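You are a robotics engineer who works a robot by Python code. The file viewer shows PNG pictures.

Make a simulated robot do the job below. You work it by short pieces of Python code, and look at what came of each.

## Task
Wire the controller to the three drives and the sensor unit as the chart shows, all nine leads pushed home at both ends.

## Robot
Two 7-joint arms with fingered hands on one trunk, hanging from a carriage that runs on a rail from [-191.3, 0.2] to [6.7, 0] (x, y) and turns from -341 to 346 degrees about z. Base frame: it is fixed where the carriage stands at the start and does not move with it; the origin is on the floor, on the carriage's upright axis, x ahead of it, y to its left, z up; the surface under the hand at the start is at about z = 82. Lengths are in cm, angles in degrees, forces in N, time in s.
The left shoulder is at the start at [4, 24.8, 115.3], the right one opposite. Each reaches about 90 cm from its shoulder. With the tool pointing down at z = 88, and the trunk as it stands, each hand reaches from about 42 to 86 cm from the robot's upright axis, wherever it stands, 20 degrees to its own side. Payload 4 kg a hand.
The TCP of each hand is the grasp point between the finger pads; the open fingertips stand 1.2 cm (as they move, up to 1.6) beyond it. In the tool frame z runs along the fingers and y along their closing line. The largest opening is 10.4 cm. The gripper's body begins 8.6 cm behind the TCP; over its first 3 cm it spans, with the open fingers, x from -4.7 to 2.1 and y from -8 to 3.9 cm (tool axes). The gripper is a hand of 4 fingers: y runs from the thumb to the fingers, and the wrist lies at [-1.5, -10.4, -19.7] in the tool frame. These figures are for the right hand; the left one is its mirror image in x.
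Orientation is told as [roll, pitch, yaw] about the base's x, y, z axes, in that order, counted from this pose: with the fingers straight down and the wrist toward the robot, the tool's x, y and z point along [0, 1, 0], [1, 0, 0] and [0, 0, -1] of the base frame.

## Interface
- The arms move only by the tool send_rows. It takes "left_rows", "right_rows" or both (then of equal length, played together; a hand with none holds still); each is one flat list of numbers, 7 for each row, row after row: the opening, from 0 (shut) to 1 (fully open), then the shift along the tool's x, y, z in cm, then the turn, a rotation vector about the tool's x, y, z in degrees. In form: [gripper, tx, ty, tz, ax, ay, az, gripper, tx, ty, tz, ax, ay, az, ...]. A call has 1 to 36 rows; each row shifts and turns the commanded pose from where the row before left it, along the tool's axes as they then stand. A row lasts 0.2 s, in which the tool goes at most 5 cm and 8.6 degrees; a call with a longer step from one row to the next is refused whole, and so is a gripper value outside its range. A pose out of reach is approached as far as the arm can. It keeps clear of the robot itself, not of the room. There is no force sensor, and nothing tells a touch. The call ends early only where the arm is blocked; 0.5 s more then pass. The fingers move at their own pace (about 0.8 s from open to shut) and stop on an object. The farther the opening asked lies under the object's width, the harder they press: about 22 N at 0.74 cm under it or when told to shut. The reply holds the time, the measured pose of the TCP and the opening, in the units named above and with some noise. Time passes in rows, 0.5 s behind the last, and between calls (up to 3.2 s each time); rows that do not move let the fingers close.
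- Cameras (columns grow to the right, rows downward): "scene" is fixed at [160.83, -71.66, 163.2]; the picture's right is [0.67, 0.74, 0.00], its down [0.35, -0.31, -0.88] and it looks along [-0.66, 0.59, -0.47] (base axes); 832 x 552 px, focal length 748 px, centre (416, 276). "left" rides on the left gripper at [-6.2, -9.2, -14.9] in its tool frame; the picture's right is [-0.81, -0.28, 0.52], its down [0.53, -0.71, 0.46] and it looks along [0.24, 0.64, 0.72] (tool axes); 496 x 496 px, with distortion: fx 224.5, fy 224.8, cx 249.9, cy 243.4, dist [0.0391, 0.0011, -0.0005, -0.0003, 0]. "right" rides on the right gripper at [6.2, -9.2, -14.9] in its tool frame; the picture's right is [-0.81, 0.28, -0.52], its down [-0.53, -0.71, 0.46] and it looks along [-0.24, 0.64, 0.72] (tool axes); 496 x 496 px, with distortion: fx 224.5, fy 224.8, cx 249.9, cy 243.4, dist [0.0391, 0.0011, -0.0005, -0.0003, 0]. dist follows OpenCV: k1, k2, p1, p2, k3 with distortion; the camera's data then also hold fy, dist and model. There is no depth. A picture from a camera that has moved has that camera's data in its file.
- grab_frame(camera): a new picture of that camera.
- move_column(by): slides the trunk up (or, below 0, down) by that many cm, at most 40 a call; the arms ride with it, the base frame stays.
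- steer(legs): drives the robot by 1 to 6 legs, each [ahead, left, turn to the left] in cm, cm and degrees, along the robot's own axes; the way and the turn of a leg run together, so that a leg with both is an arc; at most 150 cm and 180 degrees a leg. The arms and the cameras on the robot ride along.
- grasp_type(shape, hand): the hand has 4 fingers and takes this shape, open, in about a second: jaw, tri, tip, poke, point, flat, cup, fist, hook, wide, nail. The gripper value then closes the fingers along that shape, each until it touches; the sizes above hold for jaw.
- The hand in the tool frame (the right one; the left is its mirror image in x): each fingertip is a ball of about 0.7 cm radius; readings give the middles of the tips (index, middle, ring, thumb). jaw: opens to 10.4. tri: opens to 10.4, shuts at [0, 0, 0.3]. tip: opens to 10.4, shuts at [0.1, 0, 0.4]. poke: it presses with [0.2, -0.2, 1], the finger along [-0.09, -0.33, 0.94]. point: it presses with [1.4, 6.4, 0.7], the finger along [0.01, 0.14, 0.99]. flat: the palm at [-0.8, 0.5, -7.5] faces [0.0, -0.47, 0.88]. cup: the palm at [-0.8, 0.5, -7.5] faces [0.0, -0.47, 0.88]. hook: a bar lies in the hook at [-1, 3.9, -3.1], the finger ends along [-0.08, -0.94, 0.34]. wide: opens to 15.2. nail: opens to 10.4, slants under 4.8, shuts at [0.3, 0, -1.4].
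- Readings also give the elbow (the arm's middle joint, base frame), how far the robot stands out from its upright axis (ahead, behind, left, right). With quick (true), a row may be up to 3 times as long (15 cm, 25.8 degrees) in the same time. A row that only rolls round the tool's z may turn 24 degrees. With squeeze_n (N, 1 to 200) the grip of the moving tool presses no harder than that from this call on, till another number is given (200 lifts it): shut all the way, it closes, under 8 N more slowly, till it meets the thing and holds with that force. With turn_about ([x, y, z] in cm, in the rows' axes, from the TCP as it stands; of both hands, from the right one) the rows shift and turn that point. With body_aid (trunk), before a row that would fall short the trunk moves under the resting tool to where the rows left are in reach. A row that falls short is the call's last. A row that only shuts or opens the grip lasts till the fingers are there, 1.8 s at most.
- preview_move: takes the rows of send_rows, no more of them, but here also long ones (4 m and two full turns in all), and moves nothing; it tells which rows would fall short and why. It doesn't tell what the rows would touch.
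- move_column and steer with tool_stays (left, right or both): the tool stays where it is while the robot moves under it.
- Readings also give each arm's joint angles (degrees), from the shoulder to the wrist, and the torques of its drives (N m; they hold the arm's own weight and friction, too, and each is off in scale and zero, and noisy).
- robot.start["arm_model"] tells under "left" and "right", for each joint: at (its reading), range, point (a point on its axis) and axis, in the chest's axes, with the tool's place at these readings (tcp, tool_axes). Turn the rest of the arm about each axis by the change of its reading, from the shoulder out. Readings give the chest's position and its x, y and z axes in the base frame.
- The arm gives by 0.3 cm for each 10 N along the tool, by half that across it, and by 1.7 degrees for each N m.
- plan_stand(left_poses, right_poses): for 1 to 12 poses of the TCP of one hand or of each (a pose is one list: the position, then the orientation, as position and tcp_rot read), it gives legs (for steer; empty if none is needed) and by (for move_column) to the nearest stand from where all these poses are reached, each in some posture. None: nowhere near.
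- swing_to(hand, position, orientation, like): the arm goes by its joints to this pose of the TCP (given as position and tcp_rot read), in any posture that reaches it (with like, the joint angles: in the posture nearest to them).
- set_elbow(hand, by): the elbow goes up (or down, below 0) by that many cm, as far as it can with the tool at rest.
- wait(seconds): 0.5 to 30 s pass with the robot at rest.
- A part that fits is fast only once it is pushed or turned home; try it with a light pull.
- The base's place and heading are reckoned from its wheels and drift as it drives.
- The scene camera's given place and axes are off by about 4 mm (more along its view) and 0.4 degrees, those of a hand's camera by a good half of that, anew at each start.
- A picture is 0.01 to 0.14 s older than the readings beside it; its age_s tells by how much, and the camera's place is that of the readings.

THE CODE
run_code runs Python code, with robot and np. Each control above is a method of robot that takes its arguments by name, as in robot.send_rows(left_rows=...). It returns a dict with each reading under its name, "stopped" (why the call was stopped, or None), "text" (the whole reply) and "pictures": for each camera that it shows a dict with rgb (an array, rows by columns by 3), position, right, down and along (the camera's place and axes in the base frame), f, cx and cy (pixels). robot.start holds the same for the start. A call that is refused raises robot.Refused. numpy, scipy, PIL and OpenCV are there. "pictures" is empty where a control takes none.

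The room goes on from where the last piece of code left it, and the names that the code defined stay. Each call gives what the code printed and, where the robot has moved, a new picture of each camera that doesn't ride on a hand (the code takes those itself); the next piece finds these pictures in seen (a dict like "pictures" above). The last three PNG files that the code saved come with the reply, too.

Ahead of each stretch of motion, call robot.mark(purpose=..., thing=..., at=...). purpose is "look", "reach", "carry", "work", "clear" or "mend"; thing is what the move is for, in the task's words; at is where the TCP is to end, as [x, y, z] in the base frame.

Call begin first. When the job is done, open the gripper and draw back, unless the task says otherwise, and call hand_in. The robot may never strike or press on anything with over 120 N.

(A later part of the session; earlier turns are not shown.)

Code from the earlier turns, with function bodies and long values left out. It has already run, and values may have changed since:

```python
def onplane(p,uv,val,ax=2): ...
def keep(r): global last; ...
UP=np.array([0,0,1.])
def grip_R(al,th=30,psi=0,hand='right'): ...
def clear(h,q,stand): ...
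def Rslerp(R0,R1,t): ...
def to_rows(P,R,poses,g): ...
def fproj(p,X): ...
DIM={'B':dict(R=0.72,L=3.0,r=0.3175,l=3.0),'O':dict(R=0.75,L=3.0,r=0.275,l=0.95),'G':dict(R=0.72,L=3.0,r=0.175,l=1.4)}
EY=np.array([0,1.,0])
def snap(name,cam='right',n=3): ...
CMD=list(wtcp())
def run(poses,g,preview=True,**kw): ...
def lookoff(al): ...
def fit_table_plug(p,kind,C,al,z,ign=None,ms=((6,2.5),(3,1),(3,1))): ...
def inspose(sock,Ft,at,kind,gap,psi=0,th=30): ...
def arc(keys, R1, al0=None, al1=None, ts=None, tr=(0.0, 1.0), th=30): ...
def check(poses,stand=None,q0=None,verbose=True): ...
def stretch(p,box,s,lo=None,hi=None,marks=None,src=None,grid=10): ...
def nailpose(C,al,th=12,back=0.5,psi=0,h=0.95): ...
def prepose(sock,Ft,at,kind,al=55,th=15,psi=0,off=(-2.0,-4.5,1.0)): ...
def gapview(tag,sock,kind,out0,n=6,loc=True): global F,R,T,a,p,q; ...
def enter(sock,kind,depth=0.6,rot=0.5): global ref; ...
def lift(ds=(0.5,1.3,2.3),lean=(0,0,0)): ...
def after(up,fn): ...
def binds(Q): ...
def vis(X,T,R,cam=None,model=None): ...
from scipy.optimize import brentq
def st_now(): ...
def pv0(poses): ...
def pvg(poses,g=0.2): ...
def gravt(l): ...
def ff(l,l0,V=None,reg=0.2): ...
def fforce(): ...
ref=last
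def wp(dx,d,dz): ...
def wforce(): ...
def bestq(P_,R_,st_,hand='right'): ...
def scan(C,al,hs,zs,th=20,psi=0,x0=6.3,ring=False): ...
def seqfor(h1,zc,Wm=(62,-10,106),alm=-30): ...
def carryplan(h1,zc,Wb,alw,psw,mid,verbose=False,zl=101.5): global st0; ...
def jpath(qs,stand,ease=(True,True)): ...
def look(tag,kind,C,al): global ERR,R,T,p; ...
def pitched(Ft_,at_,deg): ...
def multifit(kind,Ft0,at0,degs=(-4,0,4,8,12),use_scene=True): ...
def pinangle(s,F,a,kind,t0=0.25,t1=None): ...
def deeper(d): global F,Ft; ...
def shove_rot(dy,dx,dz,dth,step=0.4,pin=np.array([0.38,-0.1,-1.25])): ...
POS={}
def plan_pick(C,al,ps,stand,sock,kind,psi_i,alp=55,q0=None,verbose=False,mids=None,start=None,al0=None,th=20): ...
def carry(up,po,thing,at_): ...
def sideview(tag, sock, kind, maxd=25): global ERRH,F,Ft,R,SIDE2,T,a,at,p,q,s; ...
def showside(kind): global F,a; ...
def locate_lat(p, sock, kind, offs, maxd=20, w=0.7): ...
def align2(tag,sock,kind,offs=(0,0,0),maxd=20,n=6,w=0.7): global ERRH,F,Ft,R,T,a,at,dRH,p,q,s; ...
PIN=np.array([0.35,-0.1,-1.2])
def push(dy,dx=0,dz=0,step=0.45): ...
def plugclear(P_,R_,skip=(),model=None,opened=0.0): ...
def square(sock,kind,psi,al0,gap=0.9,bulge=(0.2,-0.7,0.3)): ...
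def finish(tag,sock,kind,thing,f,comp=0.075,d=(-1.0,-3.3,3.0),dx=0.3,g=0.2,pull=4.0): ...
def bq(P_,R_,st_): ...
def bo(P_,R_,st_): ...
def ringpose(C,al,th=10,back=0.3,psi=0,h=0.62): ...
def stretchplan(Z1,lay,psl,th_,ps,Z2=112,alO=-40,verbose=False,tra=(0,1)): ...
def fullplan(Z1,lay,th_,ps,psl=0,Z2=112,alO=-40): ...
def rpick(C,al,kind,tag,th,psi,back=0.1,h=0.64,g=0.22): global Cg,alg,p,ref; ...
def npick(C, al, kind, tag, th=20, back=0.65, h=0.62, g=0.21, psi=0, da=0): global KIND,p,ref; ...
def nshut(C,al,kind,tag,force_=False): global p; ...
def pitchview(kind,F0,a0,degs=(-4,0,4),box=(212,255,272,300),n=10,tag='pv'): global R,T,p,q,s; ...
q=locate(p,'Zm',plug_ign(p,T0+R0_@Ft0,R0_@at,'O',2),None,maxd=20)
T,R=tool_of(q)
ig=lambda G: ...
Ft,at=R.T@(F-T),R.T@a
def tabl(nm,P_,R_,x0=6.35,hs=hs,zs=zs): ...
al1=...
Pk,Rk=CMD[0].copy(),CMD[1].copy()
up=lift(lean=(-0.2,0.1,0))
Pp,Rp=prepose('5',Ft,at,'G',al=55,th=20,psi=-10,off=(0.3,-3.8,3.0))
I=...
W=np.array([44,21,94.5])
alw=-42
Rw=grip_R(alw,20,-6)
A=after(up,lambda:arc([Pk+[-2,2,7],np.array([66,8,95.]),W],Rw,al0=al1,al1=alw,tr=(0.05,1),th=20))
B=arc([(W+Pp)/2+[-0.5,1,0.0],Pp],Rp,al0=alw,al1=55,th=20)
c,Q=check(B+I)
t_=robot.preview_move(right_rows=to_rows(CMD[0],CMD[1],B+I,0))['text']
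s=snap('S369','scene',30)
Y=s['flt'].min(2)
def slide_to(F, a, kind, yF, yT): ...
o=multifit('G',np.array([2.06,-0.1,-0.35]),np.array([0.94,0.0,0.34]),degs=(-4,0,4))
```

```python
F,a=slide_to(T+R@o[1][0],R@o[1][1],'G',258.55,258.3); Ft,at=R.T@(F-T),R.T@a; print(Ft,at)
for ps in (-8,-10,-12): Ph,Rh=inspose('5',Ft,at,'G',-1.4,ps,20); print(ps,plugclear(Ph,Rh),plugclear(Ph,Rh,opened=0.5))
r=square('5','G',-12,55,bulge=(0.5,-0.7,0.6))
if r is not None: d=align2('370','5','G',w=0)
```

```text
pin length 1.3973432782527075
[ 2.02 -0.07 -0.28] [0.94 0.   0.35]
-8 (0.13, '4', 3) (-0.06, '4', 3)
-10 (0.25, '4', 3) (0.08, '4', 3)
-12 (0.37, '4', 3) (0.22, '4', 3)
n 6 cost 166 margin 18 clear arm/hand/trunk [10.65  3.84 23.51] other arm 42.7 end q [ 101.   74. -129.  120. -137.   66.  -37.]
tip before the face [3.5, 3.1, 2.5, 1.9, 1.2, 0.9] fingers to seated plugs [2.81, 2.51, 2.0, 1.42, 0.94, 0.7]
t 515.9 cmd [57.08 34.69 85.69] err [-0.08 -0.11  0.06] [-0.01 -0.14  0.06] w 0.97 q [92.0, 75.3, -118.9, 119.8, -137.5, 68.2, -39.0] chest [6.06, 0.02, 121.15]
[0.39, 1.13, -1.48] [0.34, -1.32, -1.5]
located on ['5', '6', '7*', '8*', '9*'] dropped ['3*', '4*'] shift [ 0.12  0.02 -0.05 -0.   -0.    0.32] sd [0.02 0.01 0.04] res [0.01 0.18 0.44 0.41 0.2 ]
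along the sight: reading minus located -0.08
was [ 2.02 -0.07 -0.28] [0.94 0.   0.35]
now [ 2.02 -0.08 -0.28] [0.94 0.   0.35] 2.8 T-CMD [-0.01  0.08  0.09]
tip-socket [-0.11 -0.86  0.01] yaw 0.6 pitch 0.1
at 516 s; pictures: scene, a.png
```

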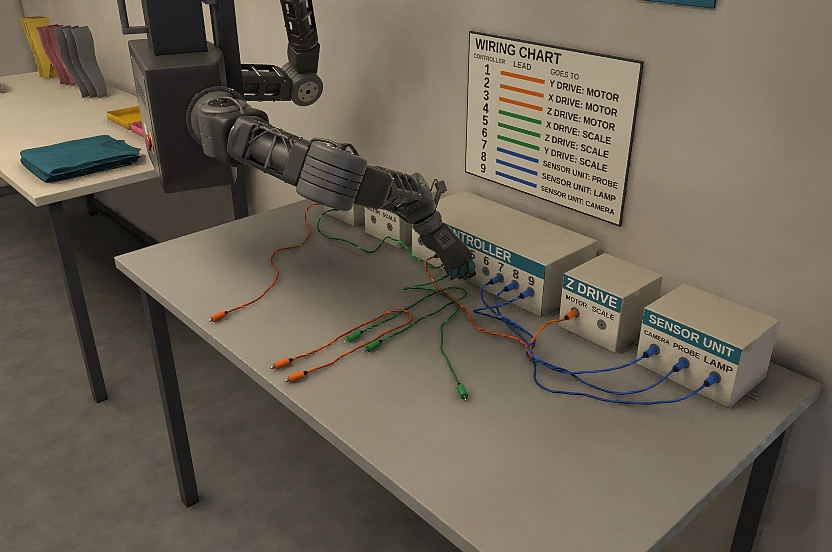

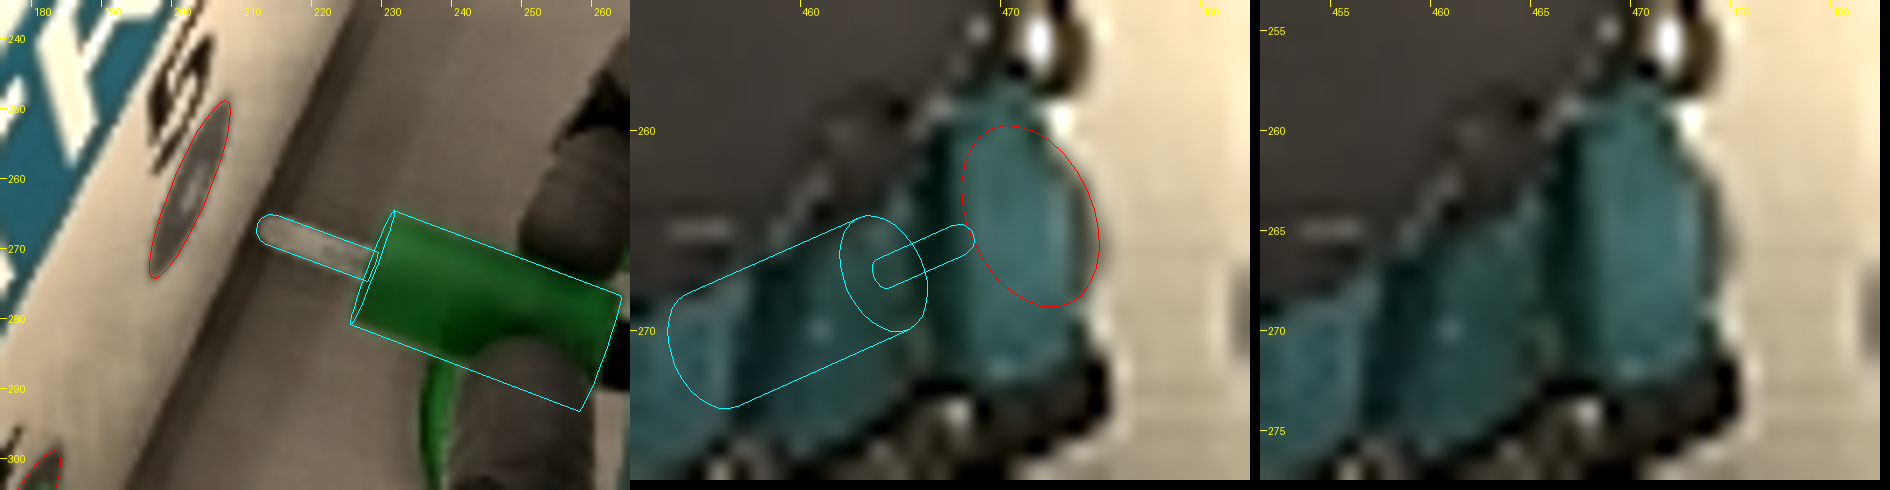

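```python
robot.mark(purpose='work',thing='third green lead, push the plug into controller socket 5',at=[57.2,36.9,85.7])
f=enter('5','G',depth=0.6,rot=0.5); f=ff(last,ref,PIN,0.1)[0]; print(f)
x=gapview('371','5','G',0.8)
```

```text
t 517.1 cmd [57.18 36.15 85.68] err [-0.04 -0.16  0.05] [ 0.03 -0.04 -0.25] w 0.95 q [91.7, 72.9, -118.2, 117.5, -136.3, 68.2, -38.6] chest [6.06, -0.02, 121.15]
F [-0.51 -2.78  0.76] [[0.39, 1.13, -1.48], [-0.83, -0.21, -5.88], [-2.53, -0.4, -6.64], [0.17, -1.19, -1.5]]
[-0.45 -2.99  1.34]
located on ['3*', '4*', '5', '6', '7*', '8*'] dropped [] shift [-0.06 -0.03 -0.04 -0.   -0.04 -0.12] sd [0.01 0.01 0.03] res [0.4  0.45 0.14 0.13 0.3  0.43]
camera before the face 2.27 T-CMD [-0.03 -0.13  0.07] out, yaw, pitch [ 1.08 -0.12 -0.39]
at 517 s; pictures: scene, a.png
```

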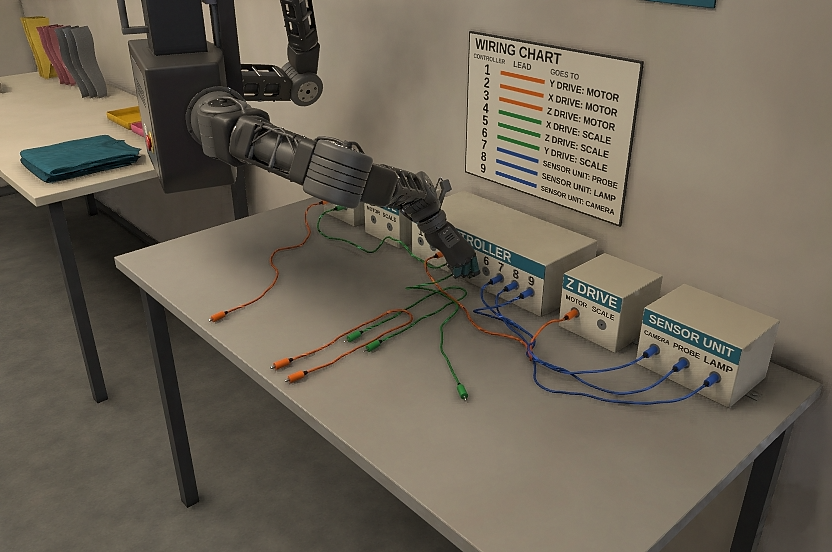

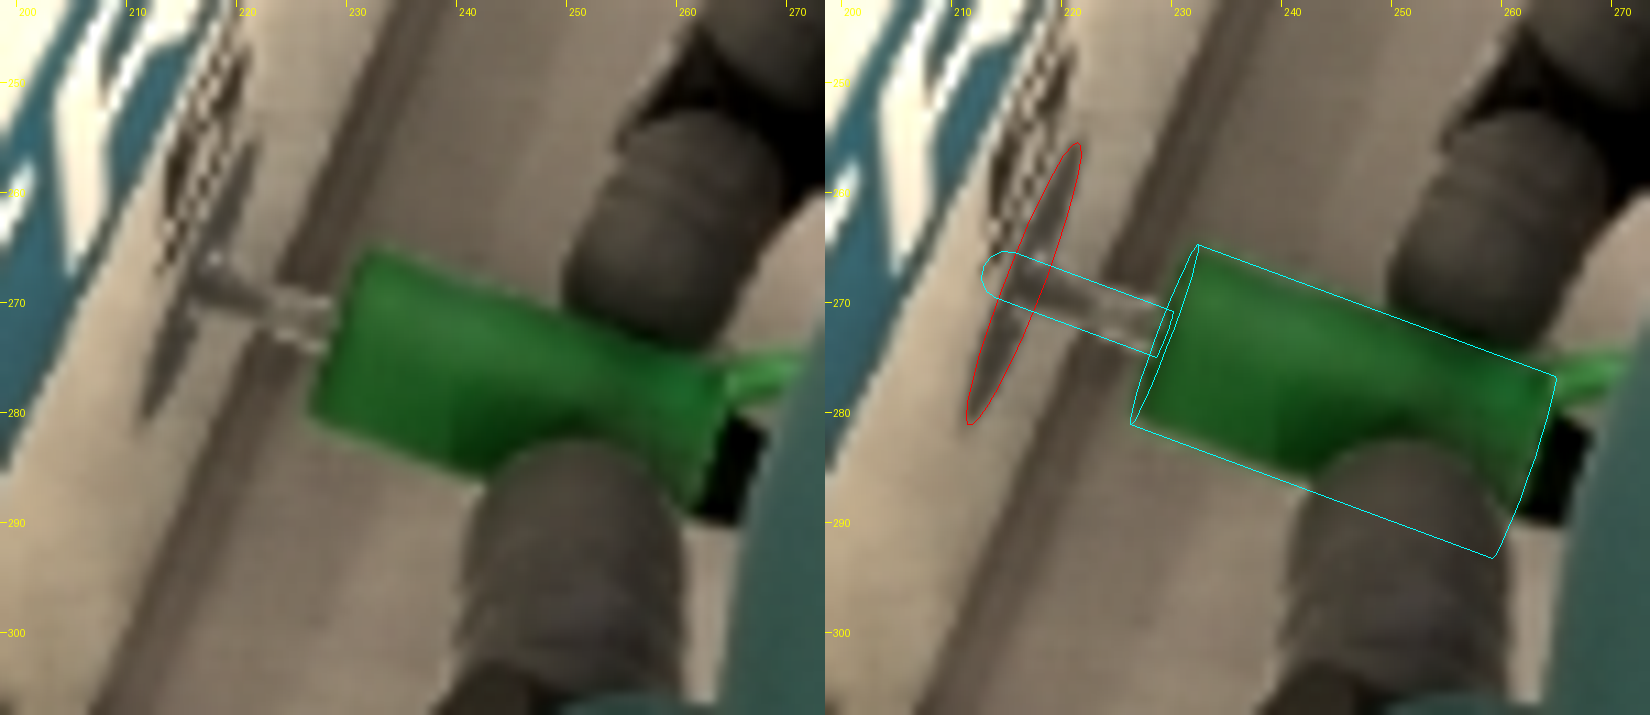

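```python
f=push(1.5,-0.1,0.05); x=gapview('372','5','G',0.3)
```

```text
t 518.4 cmd [57.08 37.65 85.73] err [ 0.09 -0.92 -0.13] [-0.26 -0.14 -0.59] w 0.99 q [91.3, 70.9, -117.5, 115.6, -135.3, 68.4, -38.4] chest [6.2, -0.2, 121.25]
   F [  0.1 -15.4   3. ] tips [0.4, 1.11, -1.46] [-0.01, -1.13, -1.58]
located on ['3*', '5'] dropped ['6', '8*'] shift [ 0.05  0.11  0.04  0.    0.   -0.37] sd [0.01 0.01 0.03] res [0.37 0.03]
camera before the face 1.30 T-CMD [ 0.12 -0.85  0.04] out, yaw, pitch [ 0.61  4.15 -0.77]
at 518 s; pictures: scene, a.png
```

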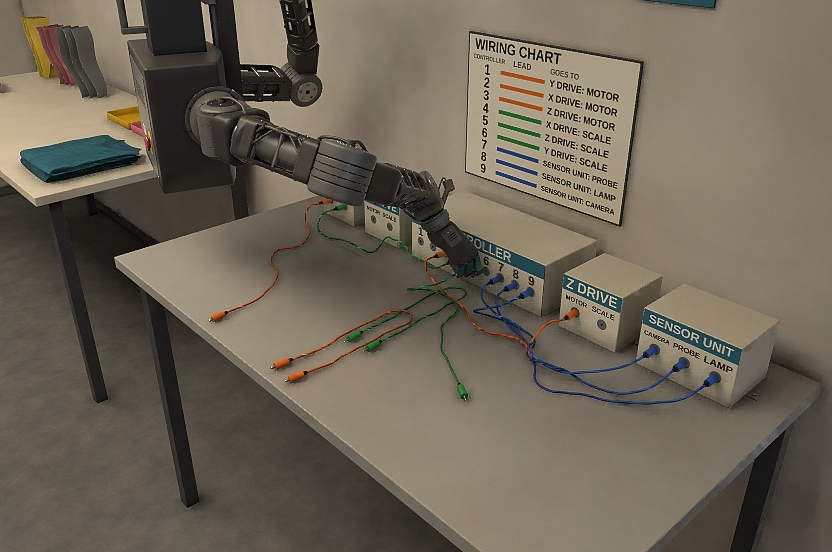

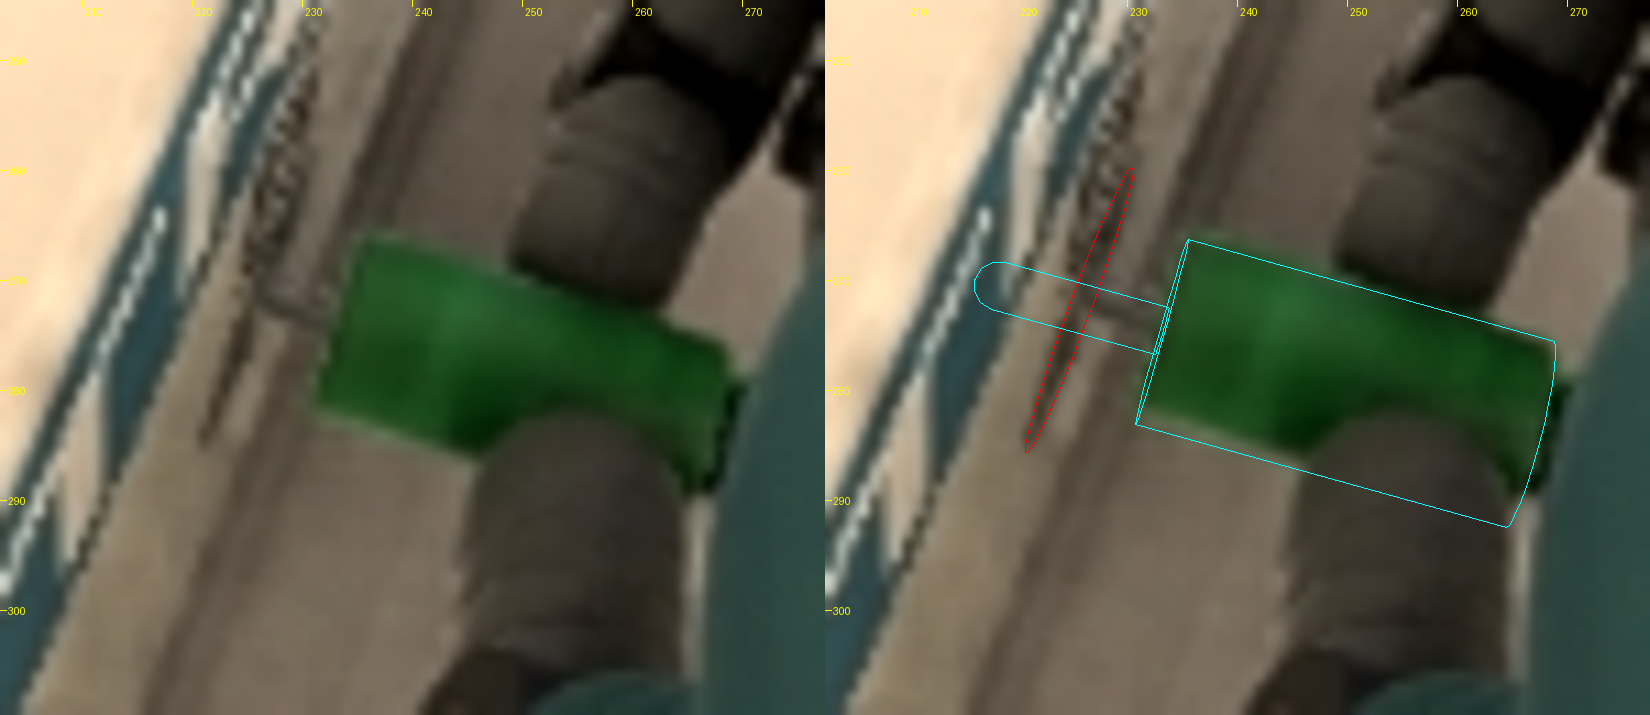

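```python
f=push(0.25,-0.2,0.03); f=push(0.45,-0.03,0.03); x=gapview('373','5','G',0.15)
```

```text
t 519.0 cmd [56.88 37.9  85.76] err [ 0.15 -1.07 -0.19] [-0.36  0.07 -0.77] w 0.97 q [94.3, 70.2, -120.5, 115.6, -134.4, 68.1, -37.7] chest [6.2, -0.3, 120.99]
   F [  1.6 -16.9   2.9] tips [0.4, 1.11, -1.46] [-0.01, -1.13, -1.58]
t 519.7 cmd [56.85 38.35 85.79] err [ 0.22 -1.02 -0.08] [-0.46  0.07 -0.75] w 0.95 q [94.3, 69.2, -120.2, 114.9, -133.9, 68.2, -37.7] chest [6.21, -0.3, 121.01]
   F [  1.1 -16.8   4.1] tips [0.46, 1.05, -1.37] [-0.01, -1.13, -1.58]
camera before the face 0.65 T-CMD [ 0.11 -0.9   0.08] out, yaw, pitch [ 0.07  0.36 -0.22]
at 520 s; pictures: scene, a.png
```

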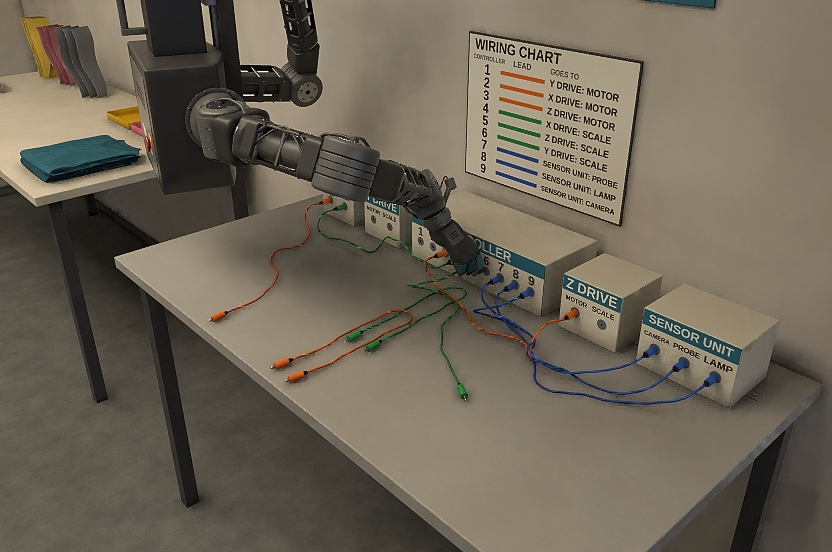

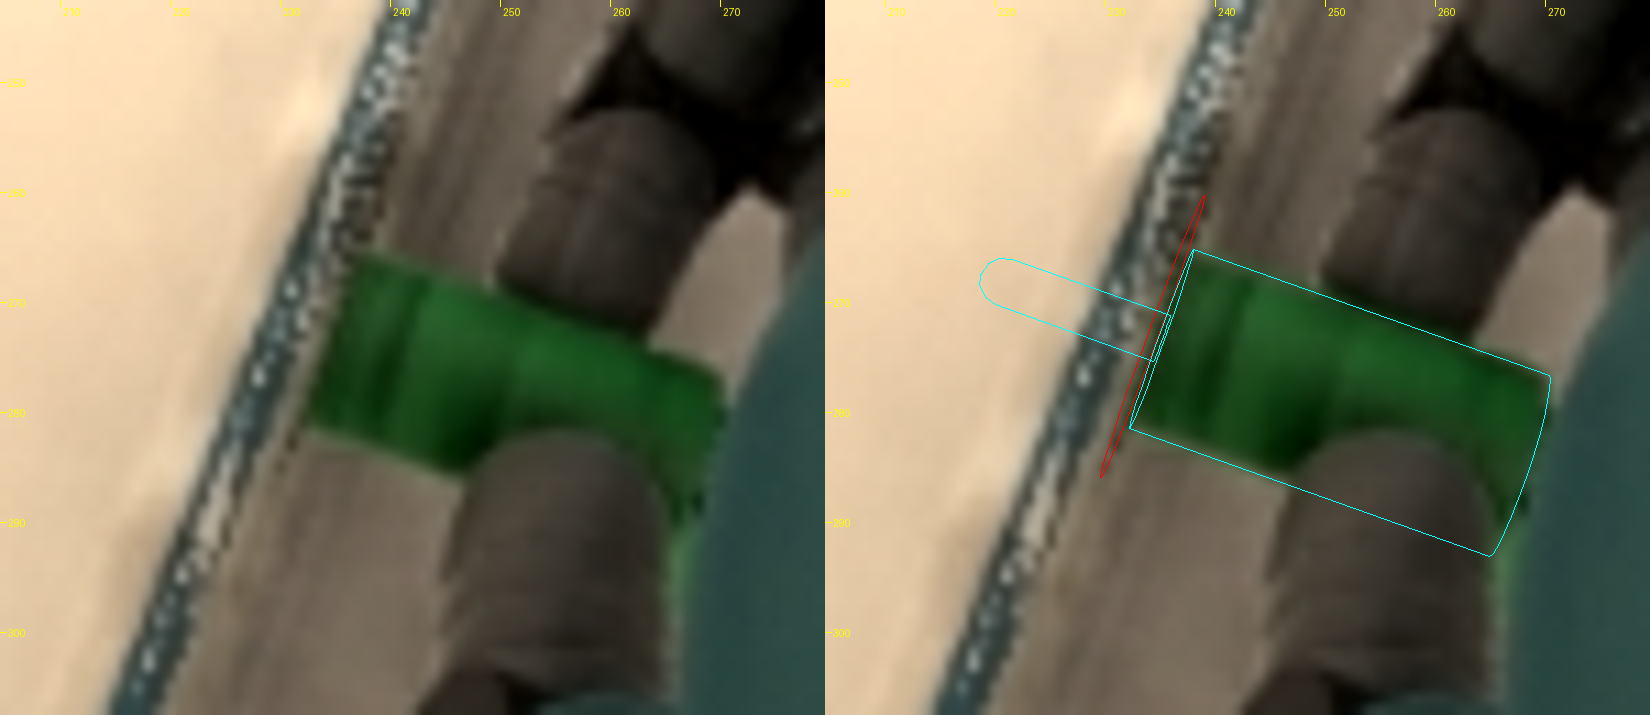

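```python
f=push(0.22,-0.04,0.02)
finish('374','5','G','third green lead, plug in controller socket 5',f,comp=0.066,d=(0.7,-3.0,3.2),dx=0.35)
```

```text
t 520.2 cmd [56.81 38.57 85.81] err [ 0.23 -1.2  -0.12] [-0.46 -0.03 -0.75] w 0.96 q [94.2, 69.0, -120.1, 114.7, -133.8, 68.3, -37.5] chest [6.22, -0.34, 121.01]
   F [  2.1 -19.6   4.1] tips [0.31, 1.08, -1.37] [-0.03, -1.0, -1.69]
t 521.1 cmd [57.16 37.02 85.81] err [-0.04  0.14  0.12] [ 0.13 -0.04 -0.17] w 0.78 q [94.1, 70.9, -120.1, 116.2, -134.9, 67.8, -38.2] chest [6.07, 0.02, 121.0]
   F [-0.4  2.5  0. ] tips [0.41, 1.16, -1.29] [0.17, -1.11, -1.63]
t 522.8 cmd [57.86 34.02 89.01] err [ 0.06 -0.25  0.13] [ 0.03 -0.14 -0.25] w 2.13 q [97.3, 79.2, -118.7, 122.8, -133.8, 71.2, -43.2] chest [6.09, -0.03, 121.0]
located on ['3*', '4*', '6', '7*', '8*', '9*'] dropped [] shift [-0.06  0.07  0.04 -0.   -0.01 -0.13] sd [0.01 0.01 0.03] res [0.37 0.14 0.37 0.43 0.26 0.34]
camera before the face 4.16 T-CMD [-0.03  0.09  0.16] out, yaw, pitch [0.02 1.02 0.32]
['7', '4', 'Xs', '8', 'Xm', 'lamp', 'probe', 'cam', '9', '3', 'Zm', '5']
at 523 s; pictures: scene, a.png
```

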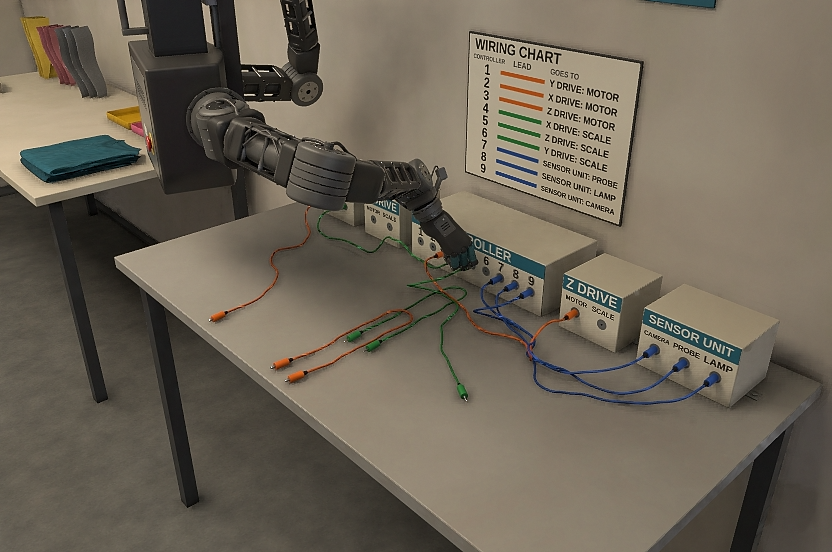

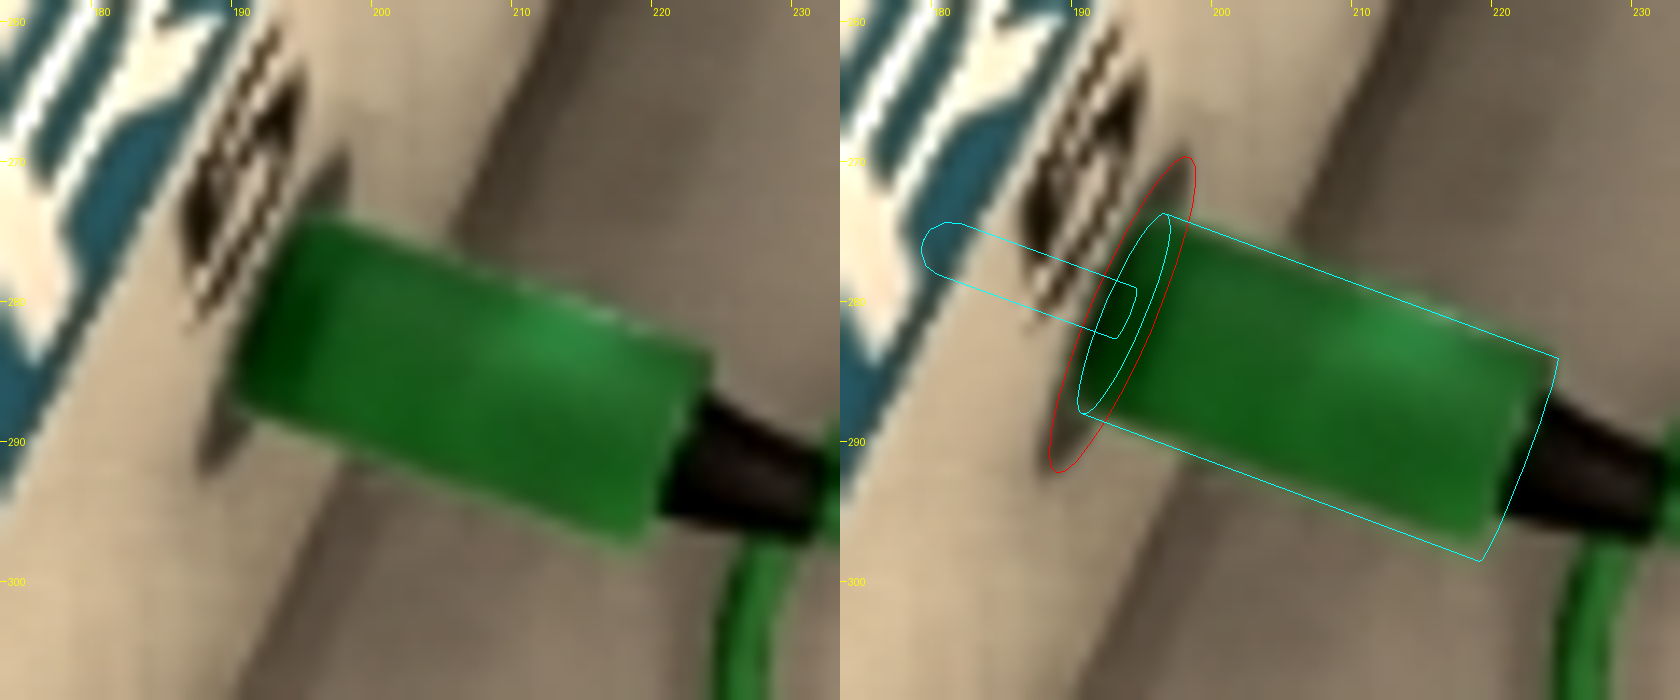

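```python
s=snap('S375','scene',12); C0=onplane(s,(463,392),82.39)[0]; C,al,e=fit_table_plug(s,'G',C0,-35,82.39); POS['G3b']=(C,al); print(C,al,e)
PS=-2; Pk,Rk=nailpose(C,al,20,back=0.6,psi=PS,h=0.62); Pl=Pk+lookoff(al)+UP*2.0
po=arc([CMD[0]+[5,-6,2.5],(CMD[0]+Pl)/2+[2,-2,4],Pl],Rk,al0=90,al1=al,th=20); tail=[(Pk+UP*2,Rk),(Pk,Rk)]
c,Q=check(po+tail); t_=pvg(po+tail,0.21); print(binds(Q),t_,min(plugclear(*x_) for x_ in po))
if 'every' in t_:
    robot.mark(purpose='reach',thing='free plug of the third green lead',at=[float(v) for v in Pk])
    r=run(po,0.21); C1,al1=look('376','G',C,al)
```

```text
[85.39  7.47 82.39] -29.96731032131423 4.664381090510424
n 18 cost 2297 margin 6 clear arm/hand/trunk [11.79  0.04 24.23] other arm 42.7 end q [  84.   74. -122.   62.  -90.   91.    7.]
j3@10:6 every row is in reach (3.57, '5', 3)
t 526.5 cmd [83.23 10.4  86.51] err [-0.13 -0.12  0.06] [ 0.14  0.04 -0.34] w 2.12 q [91.1, 77.2, -118.8, 70.0, -93.9, 101.1, 11.7] chest [6.12, -0.05, 121.11]
ERR [-0.   -0.18  0.1 ] [85.47  7.28 82.39] al -30.7 rms 3.8 moved [ 0.08 -0.18  0.  ]
at 526 s; pictures: scene, a.png
```

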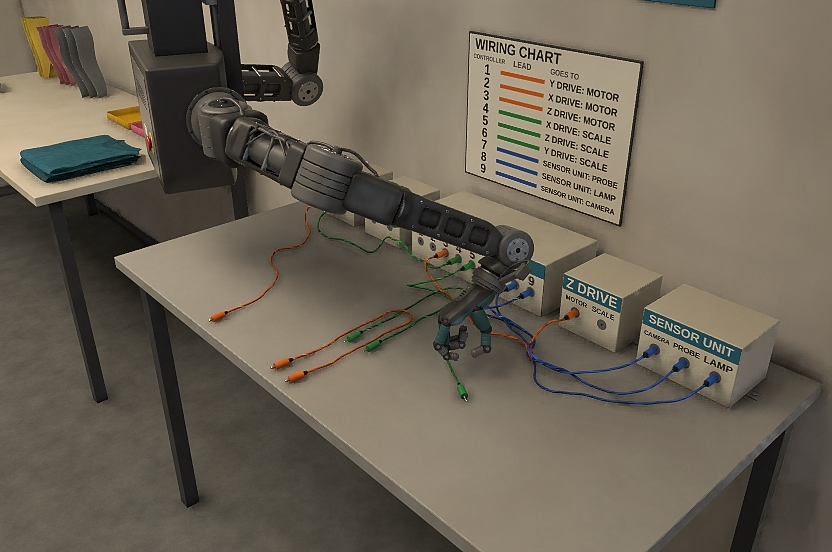

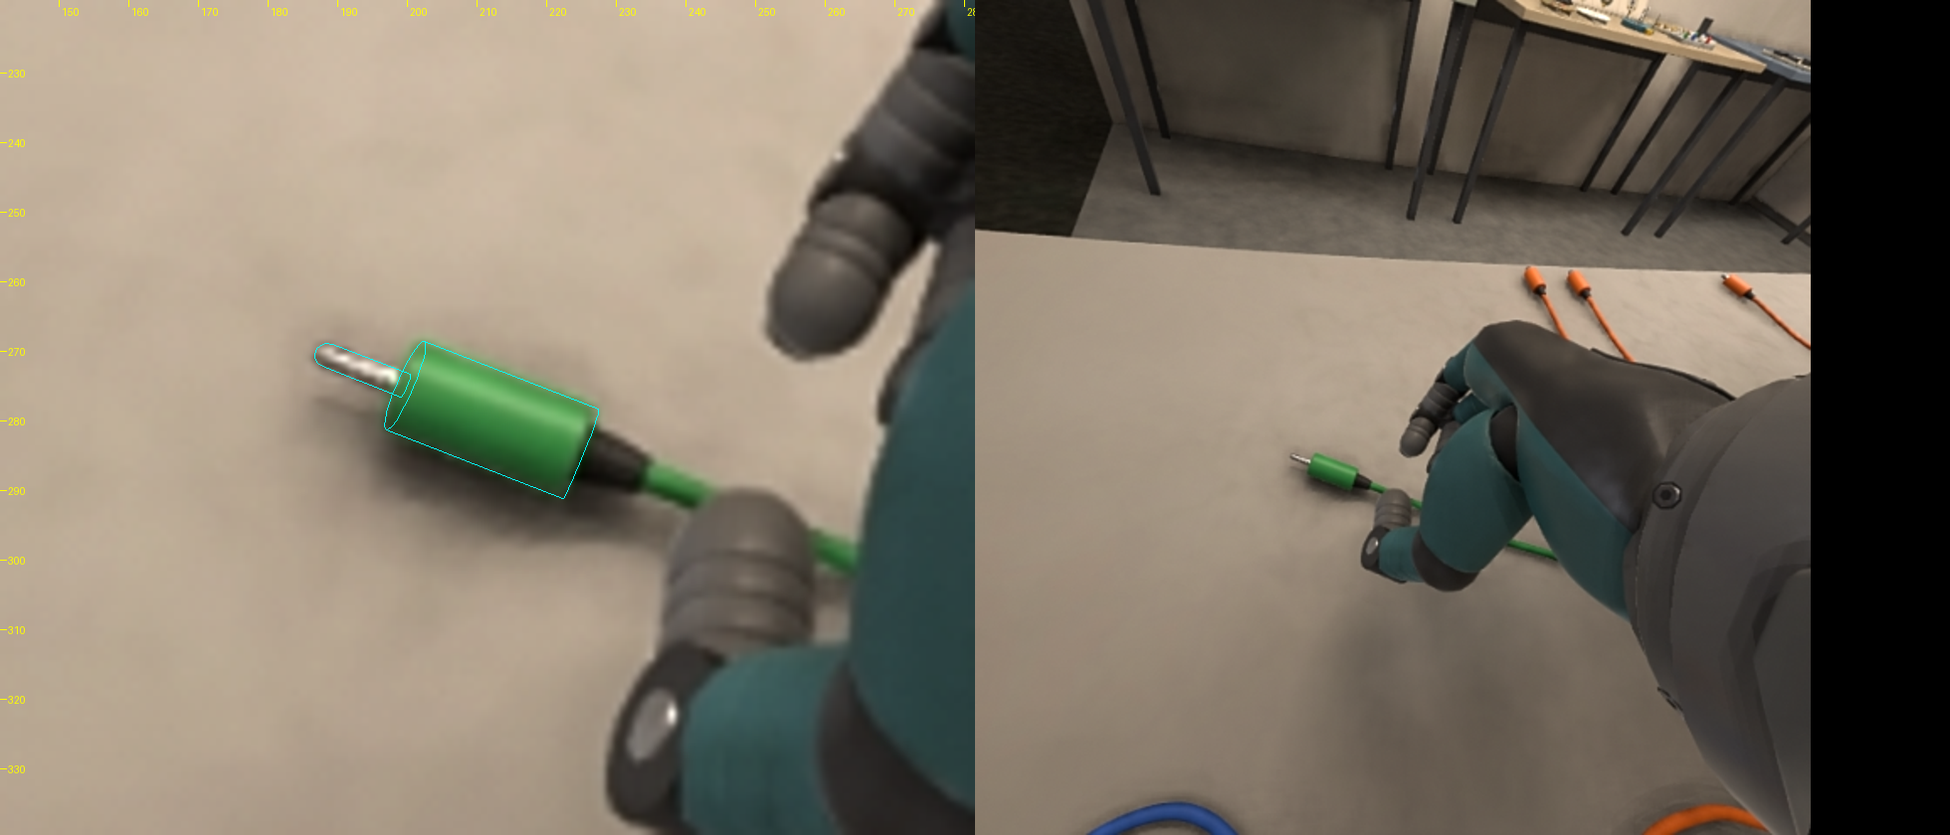

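```python
ok=npick(C1,al1,'G','377',back=0.6,psi=PS,h=0.63); print(ok)
Pk,Rk=CMD[0].copy(),CMD[1].copy(); up=lift(lean=(0.1,0.1,0))
Pp,Rp=prepose('Zs',Ft,at,'G',al=55,th=20,psi=-3,off=(-0.5,-3.8,2.8))
po=after(up,lambda:arc([Pk+[1.5,2,7],np.array([90,20,92.5]),Pp],Rp,al0=al1,al1=55,tr=(0.05,1),th=20))
Pi,Ri=inspose('Zs',Ft,at,'G',0.8,-3,20); I=[(Pp+(Pi-Pp)*t,Rslerp(Rp,Ri,t)) for t in (0.25,0.5,0.75,1)]+[(Pi+EY*3.5,Ri)]
c,Q=check(up+po+I); t_=pv0(up+po+I); print(binds(Q),t_,'vis',vis(Pp+Rp@(Ft+at*0.5),Pp,Rp),min(plugclear(*x_) for x_ in po+I[:-1]))
if ok and 'every' in t_ and carry(up,po,'third green lead, plug to the Z drive SCALE socket',[92.4,37,86]): sideview('378','Zs','G')
```

```text
t 527.9 cmd [85.16  7.61 80.82] err [-0.14 -0.14  0.49] [-0.09  0.05 -0.18] w 2.29 q [82.7, 74.1, -120.1, 61.9, -90.5, 92.5, 8.2] chest [6.38, 0.07, 121.08]
on the table F [-2.96  0.63 12.51] pinch behind the front 2.09 lateral -0.16 above 0.51, plug turned 3.1, rms 3.8
shut 528.6 1.67 [ 0.32  1.41 -1.45] [ 0.32 -1.42 -1.53]
shut 529.3 1.39 [ 0.43  1.05 -1.4 ] [ 0.36 -1.77 -1.63]
on the table [ 2.13 -0.3  -0.41] [ 0.94 -0.04  0.34] 3.9
True
n 20 cost 503 margin 17 clear arm/hand/trunk [ 7.05  0.35 22.65] other arm 42.7 end q [  81.   61. -109.   48. -108.   38.  -92.]
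j6@4:17 every row is in reach vis 0.5858277566067513 (1.8, 'Zm', 3)
t 530.4 cmd [85.26  7.71 83.12] err [-0.03  0.04  0.22] [ 0.22 -0.02 -0.18] w 0.89 q [85.3, 76.1, -119.0, 64.0, -92.6, 95.2, 8.1] chest [6.1, 0.04, 121.03]
[0.19, 1.08, -1.4] [0.27, -1.24, -1.48]
t 533.5 cmd [90.16 32.27 88.4 ] err [-0.11 -0.03 -0.05] [ 0.24  0.07 -0.13] w 0.83 q [92.3, 66.3, -118.2, 65.9, -120.0, 65.9, -48.9] chest [6.1, 0.02, 120.98]
[0.4, 1.05, -1.43] [0.31, -1.43, -1.45]
located on ['Zs', 'cam*', 'probe*', 'lamp*'] dropped ['Zm*'] shift [-0.12  0.11  0.04  0.   -0.01  0.13] sd [0.03 0.01 0.06] res [0.01 0.24 0.05 0.11]
was [ 2.13 -0.3  -0.41] [ 0.94 -0.04  0.34] hand only [ 2.1  -0.23 -0.34] [ 0.94 -0.03  0.34]
   -5 [ 2.05 -0.12 -0.16] [ 0.94 -0.04  0.34] 3.492 [588.4 318.6]
   0 [ 1.98 -0.01  0.01] [ 0.93 -0.03  0.37] 3.203 [588.4 320. ]
   5 [ 1.98 -0.    0.01] [ 0.93 -0.02  0.37] 3.201 [588.4 320.1]
   10 [ 2.03 -0.08 -0.11] [ 0.96 -0.09  0.26] 3.410 [588.3 318.4]
T-CMD [-0.18  0.04  0.01] took 2
at 533 s; pictures: scene, b.png, a.png
```

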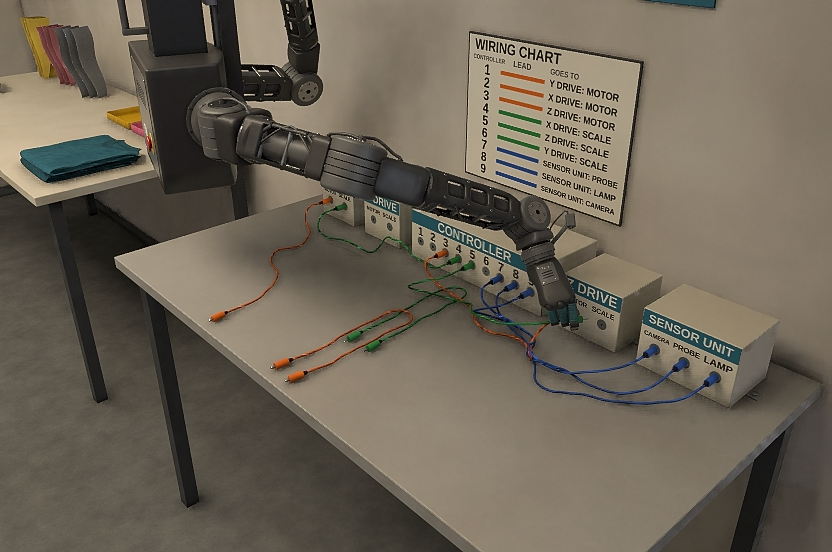

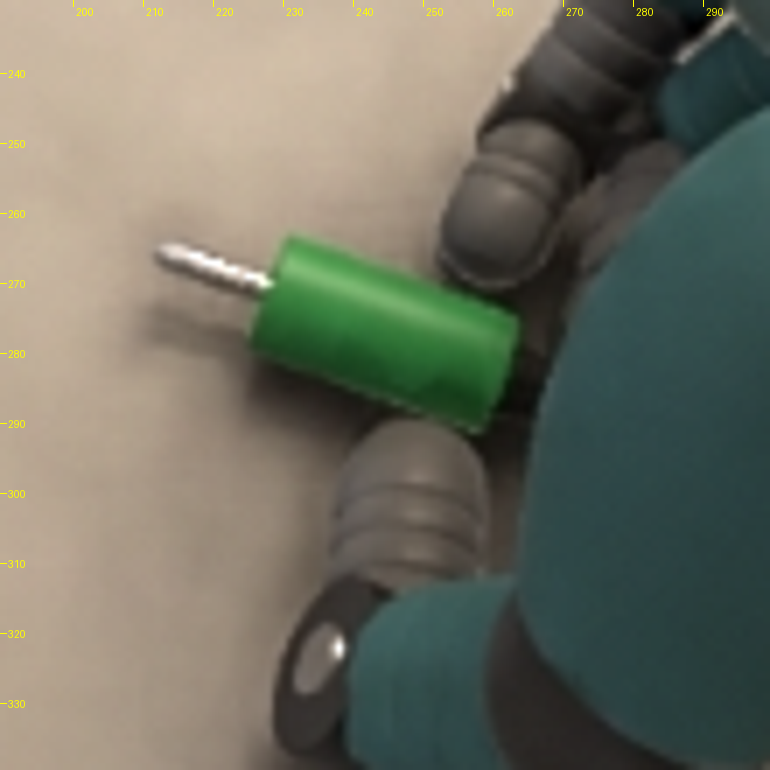

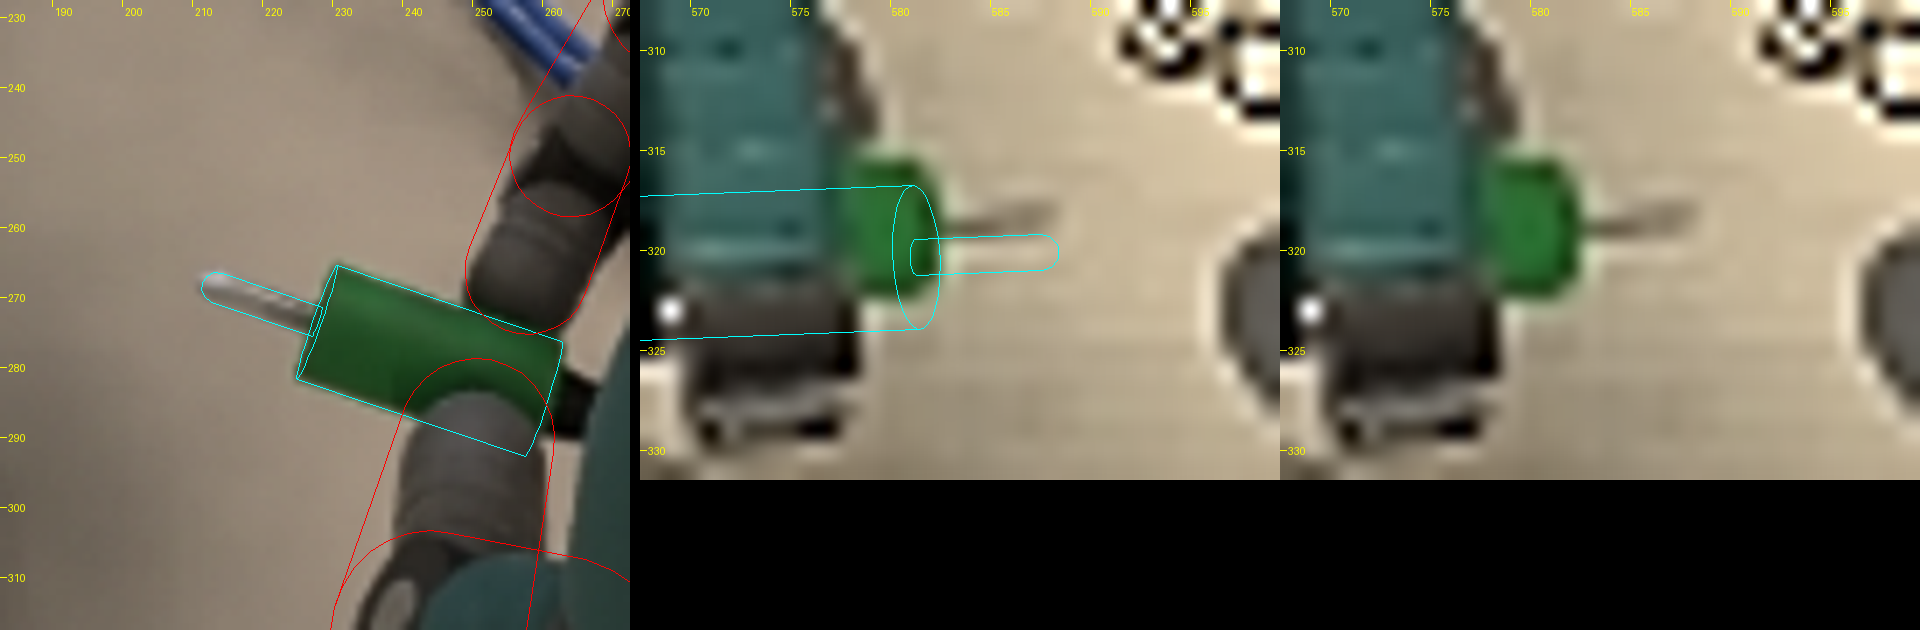

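```python
F,a=slide_to(T+R@SIDE2[0][0],R@SIDE2[0][1],'G',318.9,318.35); Ft,at=R.T@(F-T),R.T@a; print(Ft,at); showside('G')
import shutil; shutil.copy('a.png','b.png')
r=square('Zs','G',-3,55,bulge=(0.4,-0.7,0.5))
if r is not None: d=align2('379','Zs','G',offs=(-0.15,0,0),w=0.3)
```

```text
pin length 1.3958642256069822
[ 2.07 -0.15 -0.21] [ 0.94 -0.04  0.34]
n 6 cost 124 margin 26 clear arm/hand/trunk [ 9.    3.96 23.45] other arm 42.7 end q [  89.   67. -121.   56. -108.   36.  -89.]
tip before the face [3.6, 3.2, 2.6, 1.9, 1.3, 0.9] fingers to seated plugs [2.6, 2.56, 2.41, 2.23, 2.08, 1.98]
t 535.1 cmd [92.6  34.63 85.82] err [-0.07 -0.12 -0.05] [-0.08 -0.09  0.06] w 0.85 q [86.6, 67.1, -117.6, 56.3, -109.7, 36.8, -88.4] chest [6.17, -0.06, 121.19]
[0.4, 1.05, -1.43] [0.4, -1.31, -1.56]
located on ['Zs', 'cam*', 'probe*'] dropped ['Zm*'] shift [-0.18  0.22 -0.   -0.   -0.01  0.23] sd [0.03 0.01 0.06] res [0.01 0.4  0.04]
along the sight: reading minus located -0.02
was [ 2.07 -0.15 -0.21] [ 0.94 -0.04  0.34]
now [ 2.08 -0.08 -0.21] [ 0.94 -0.01  0.34] 2.9 T-CMD [-0.1   0.06  0.02]
tip-socket [ 0.18 -0.87 -0.01] yaw -1.6 pitch -0.3
at 536 s; pictures: scene, b.png, a.png
```

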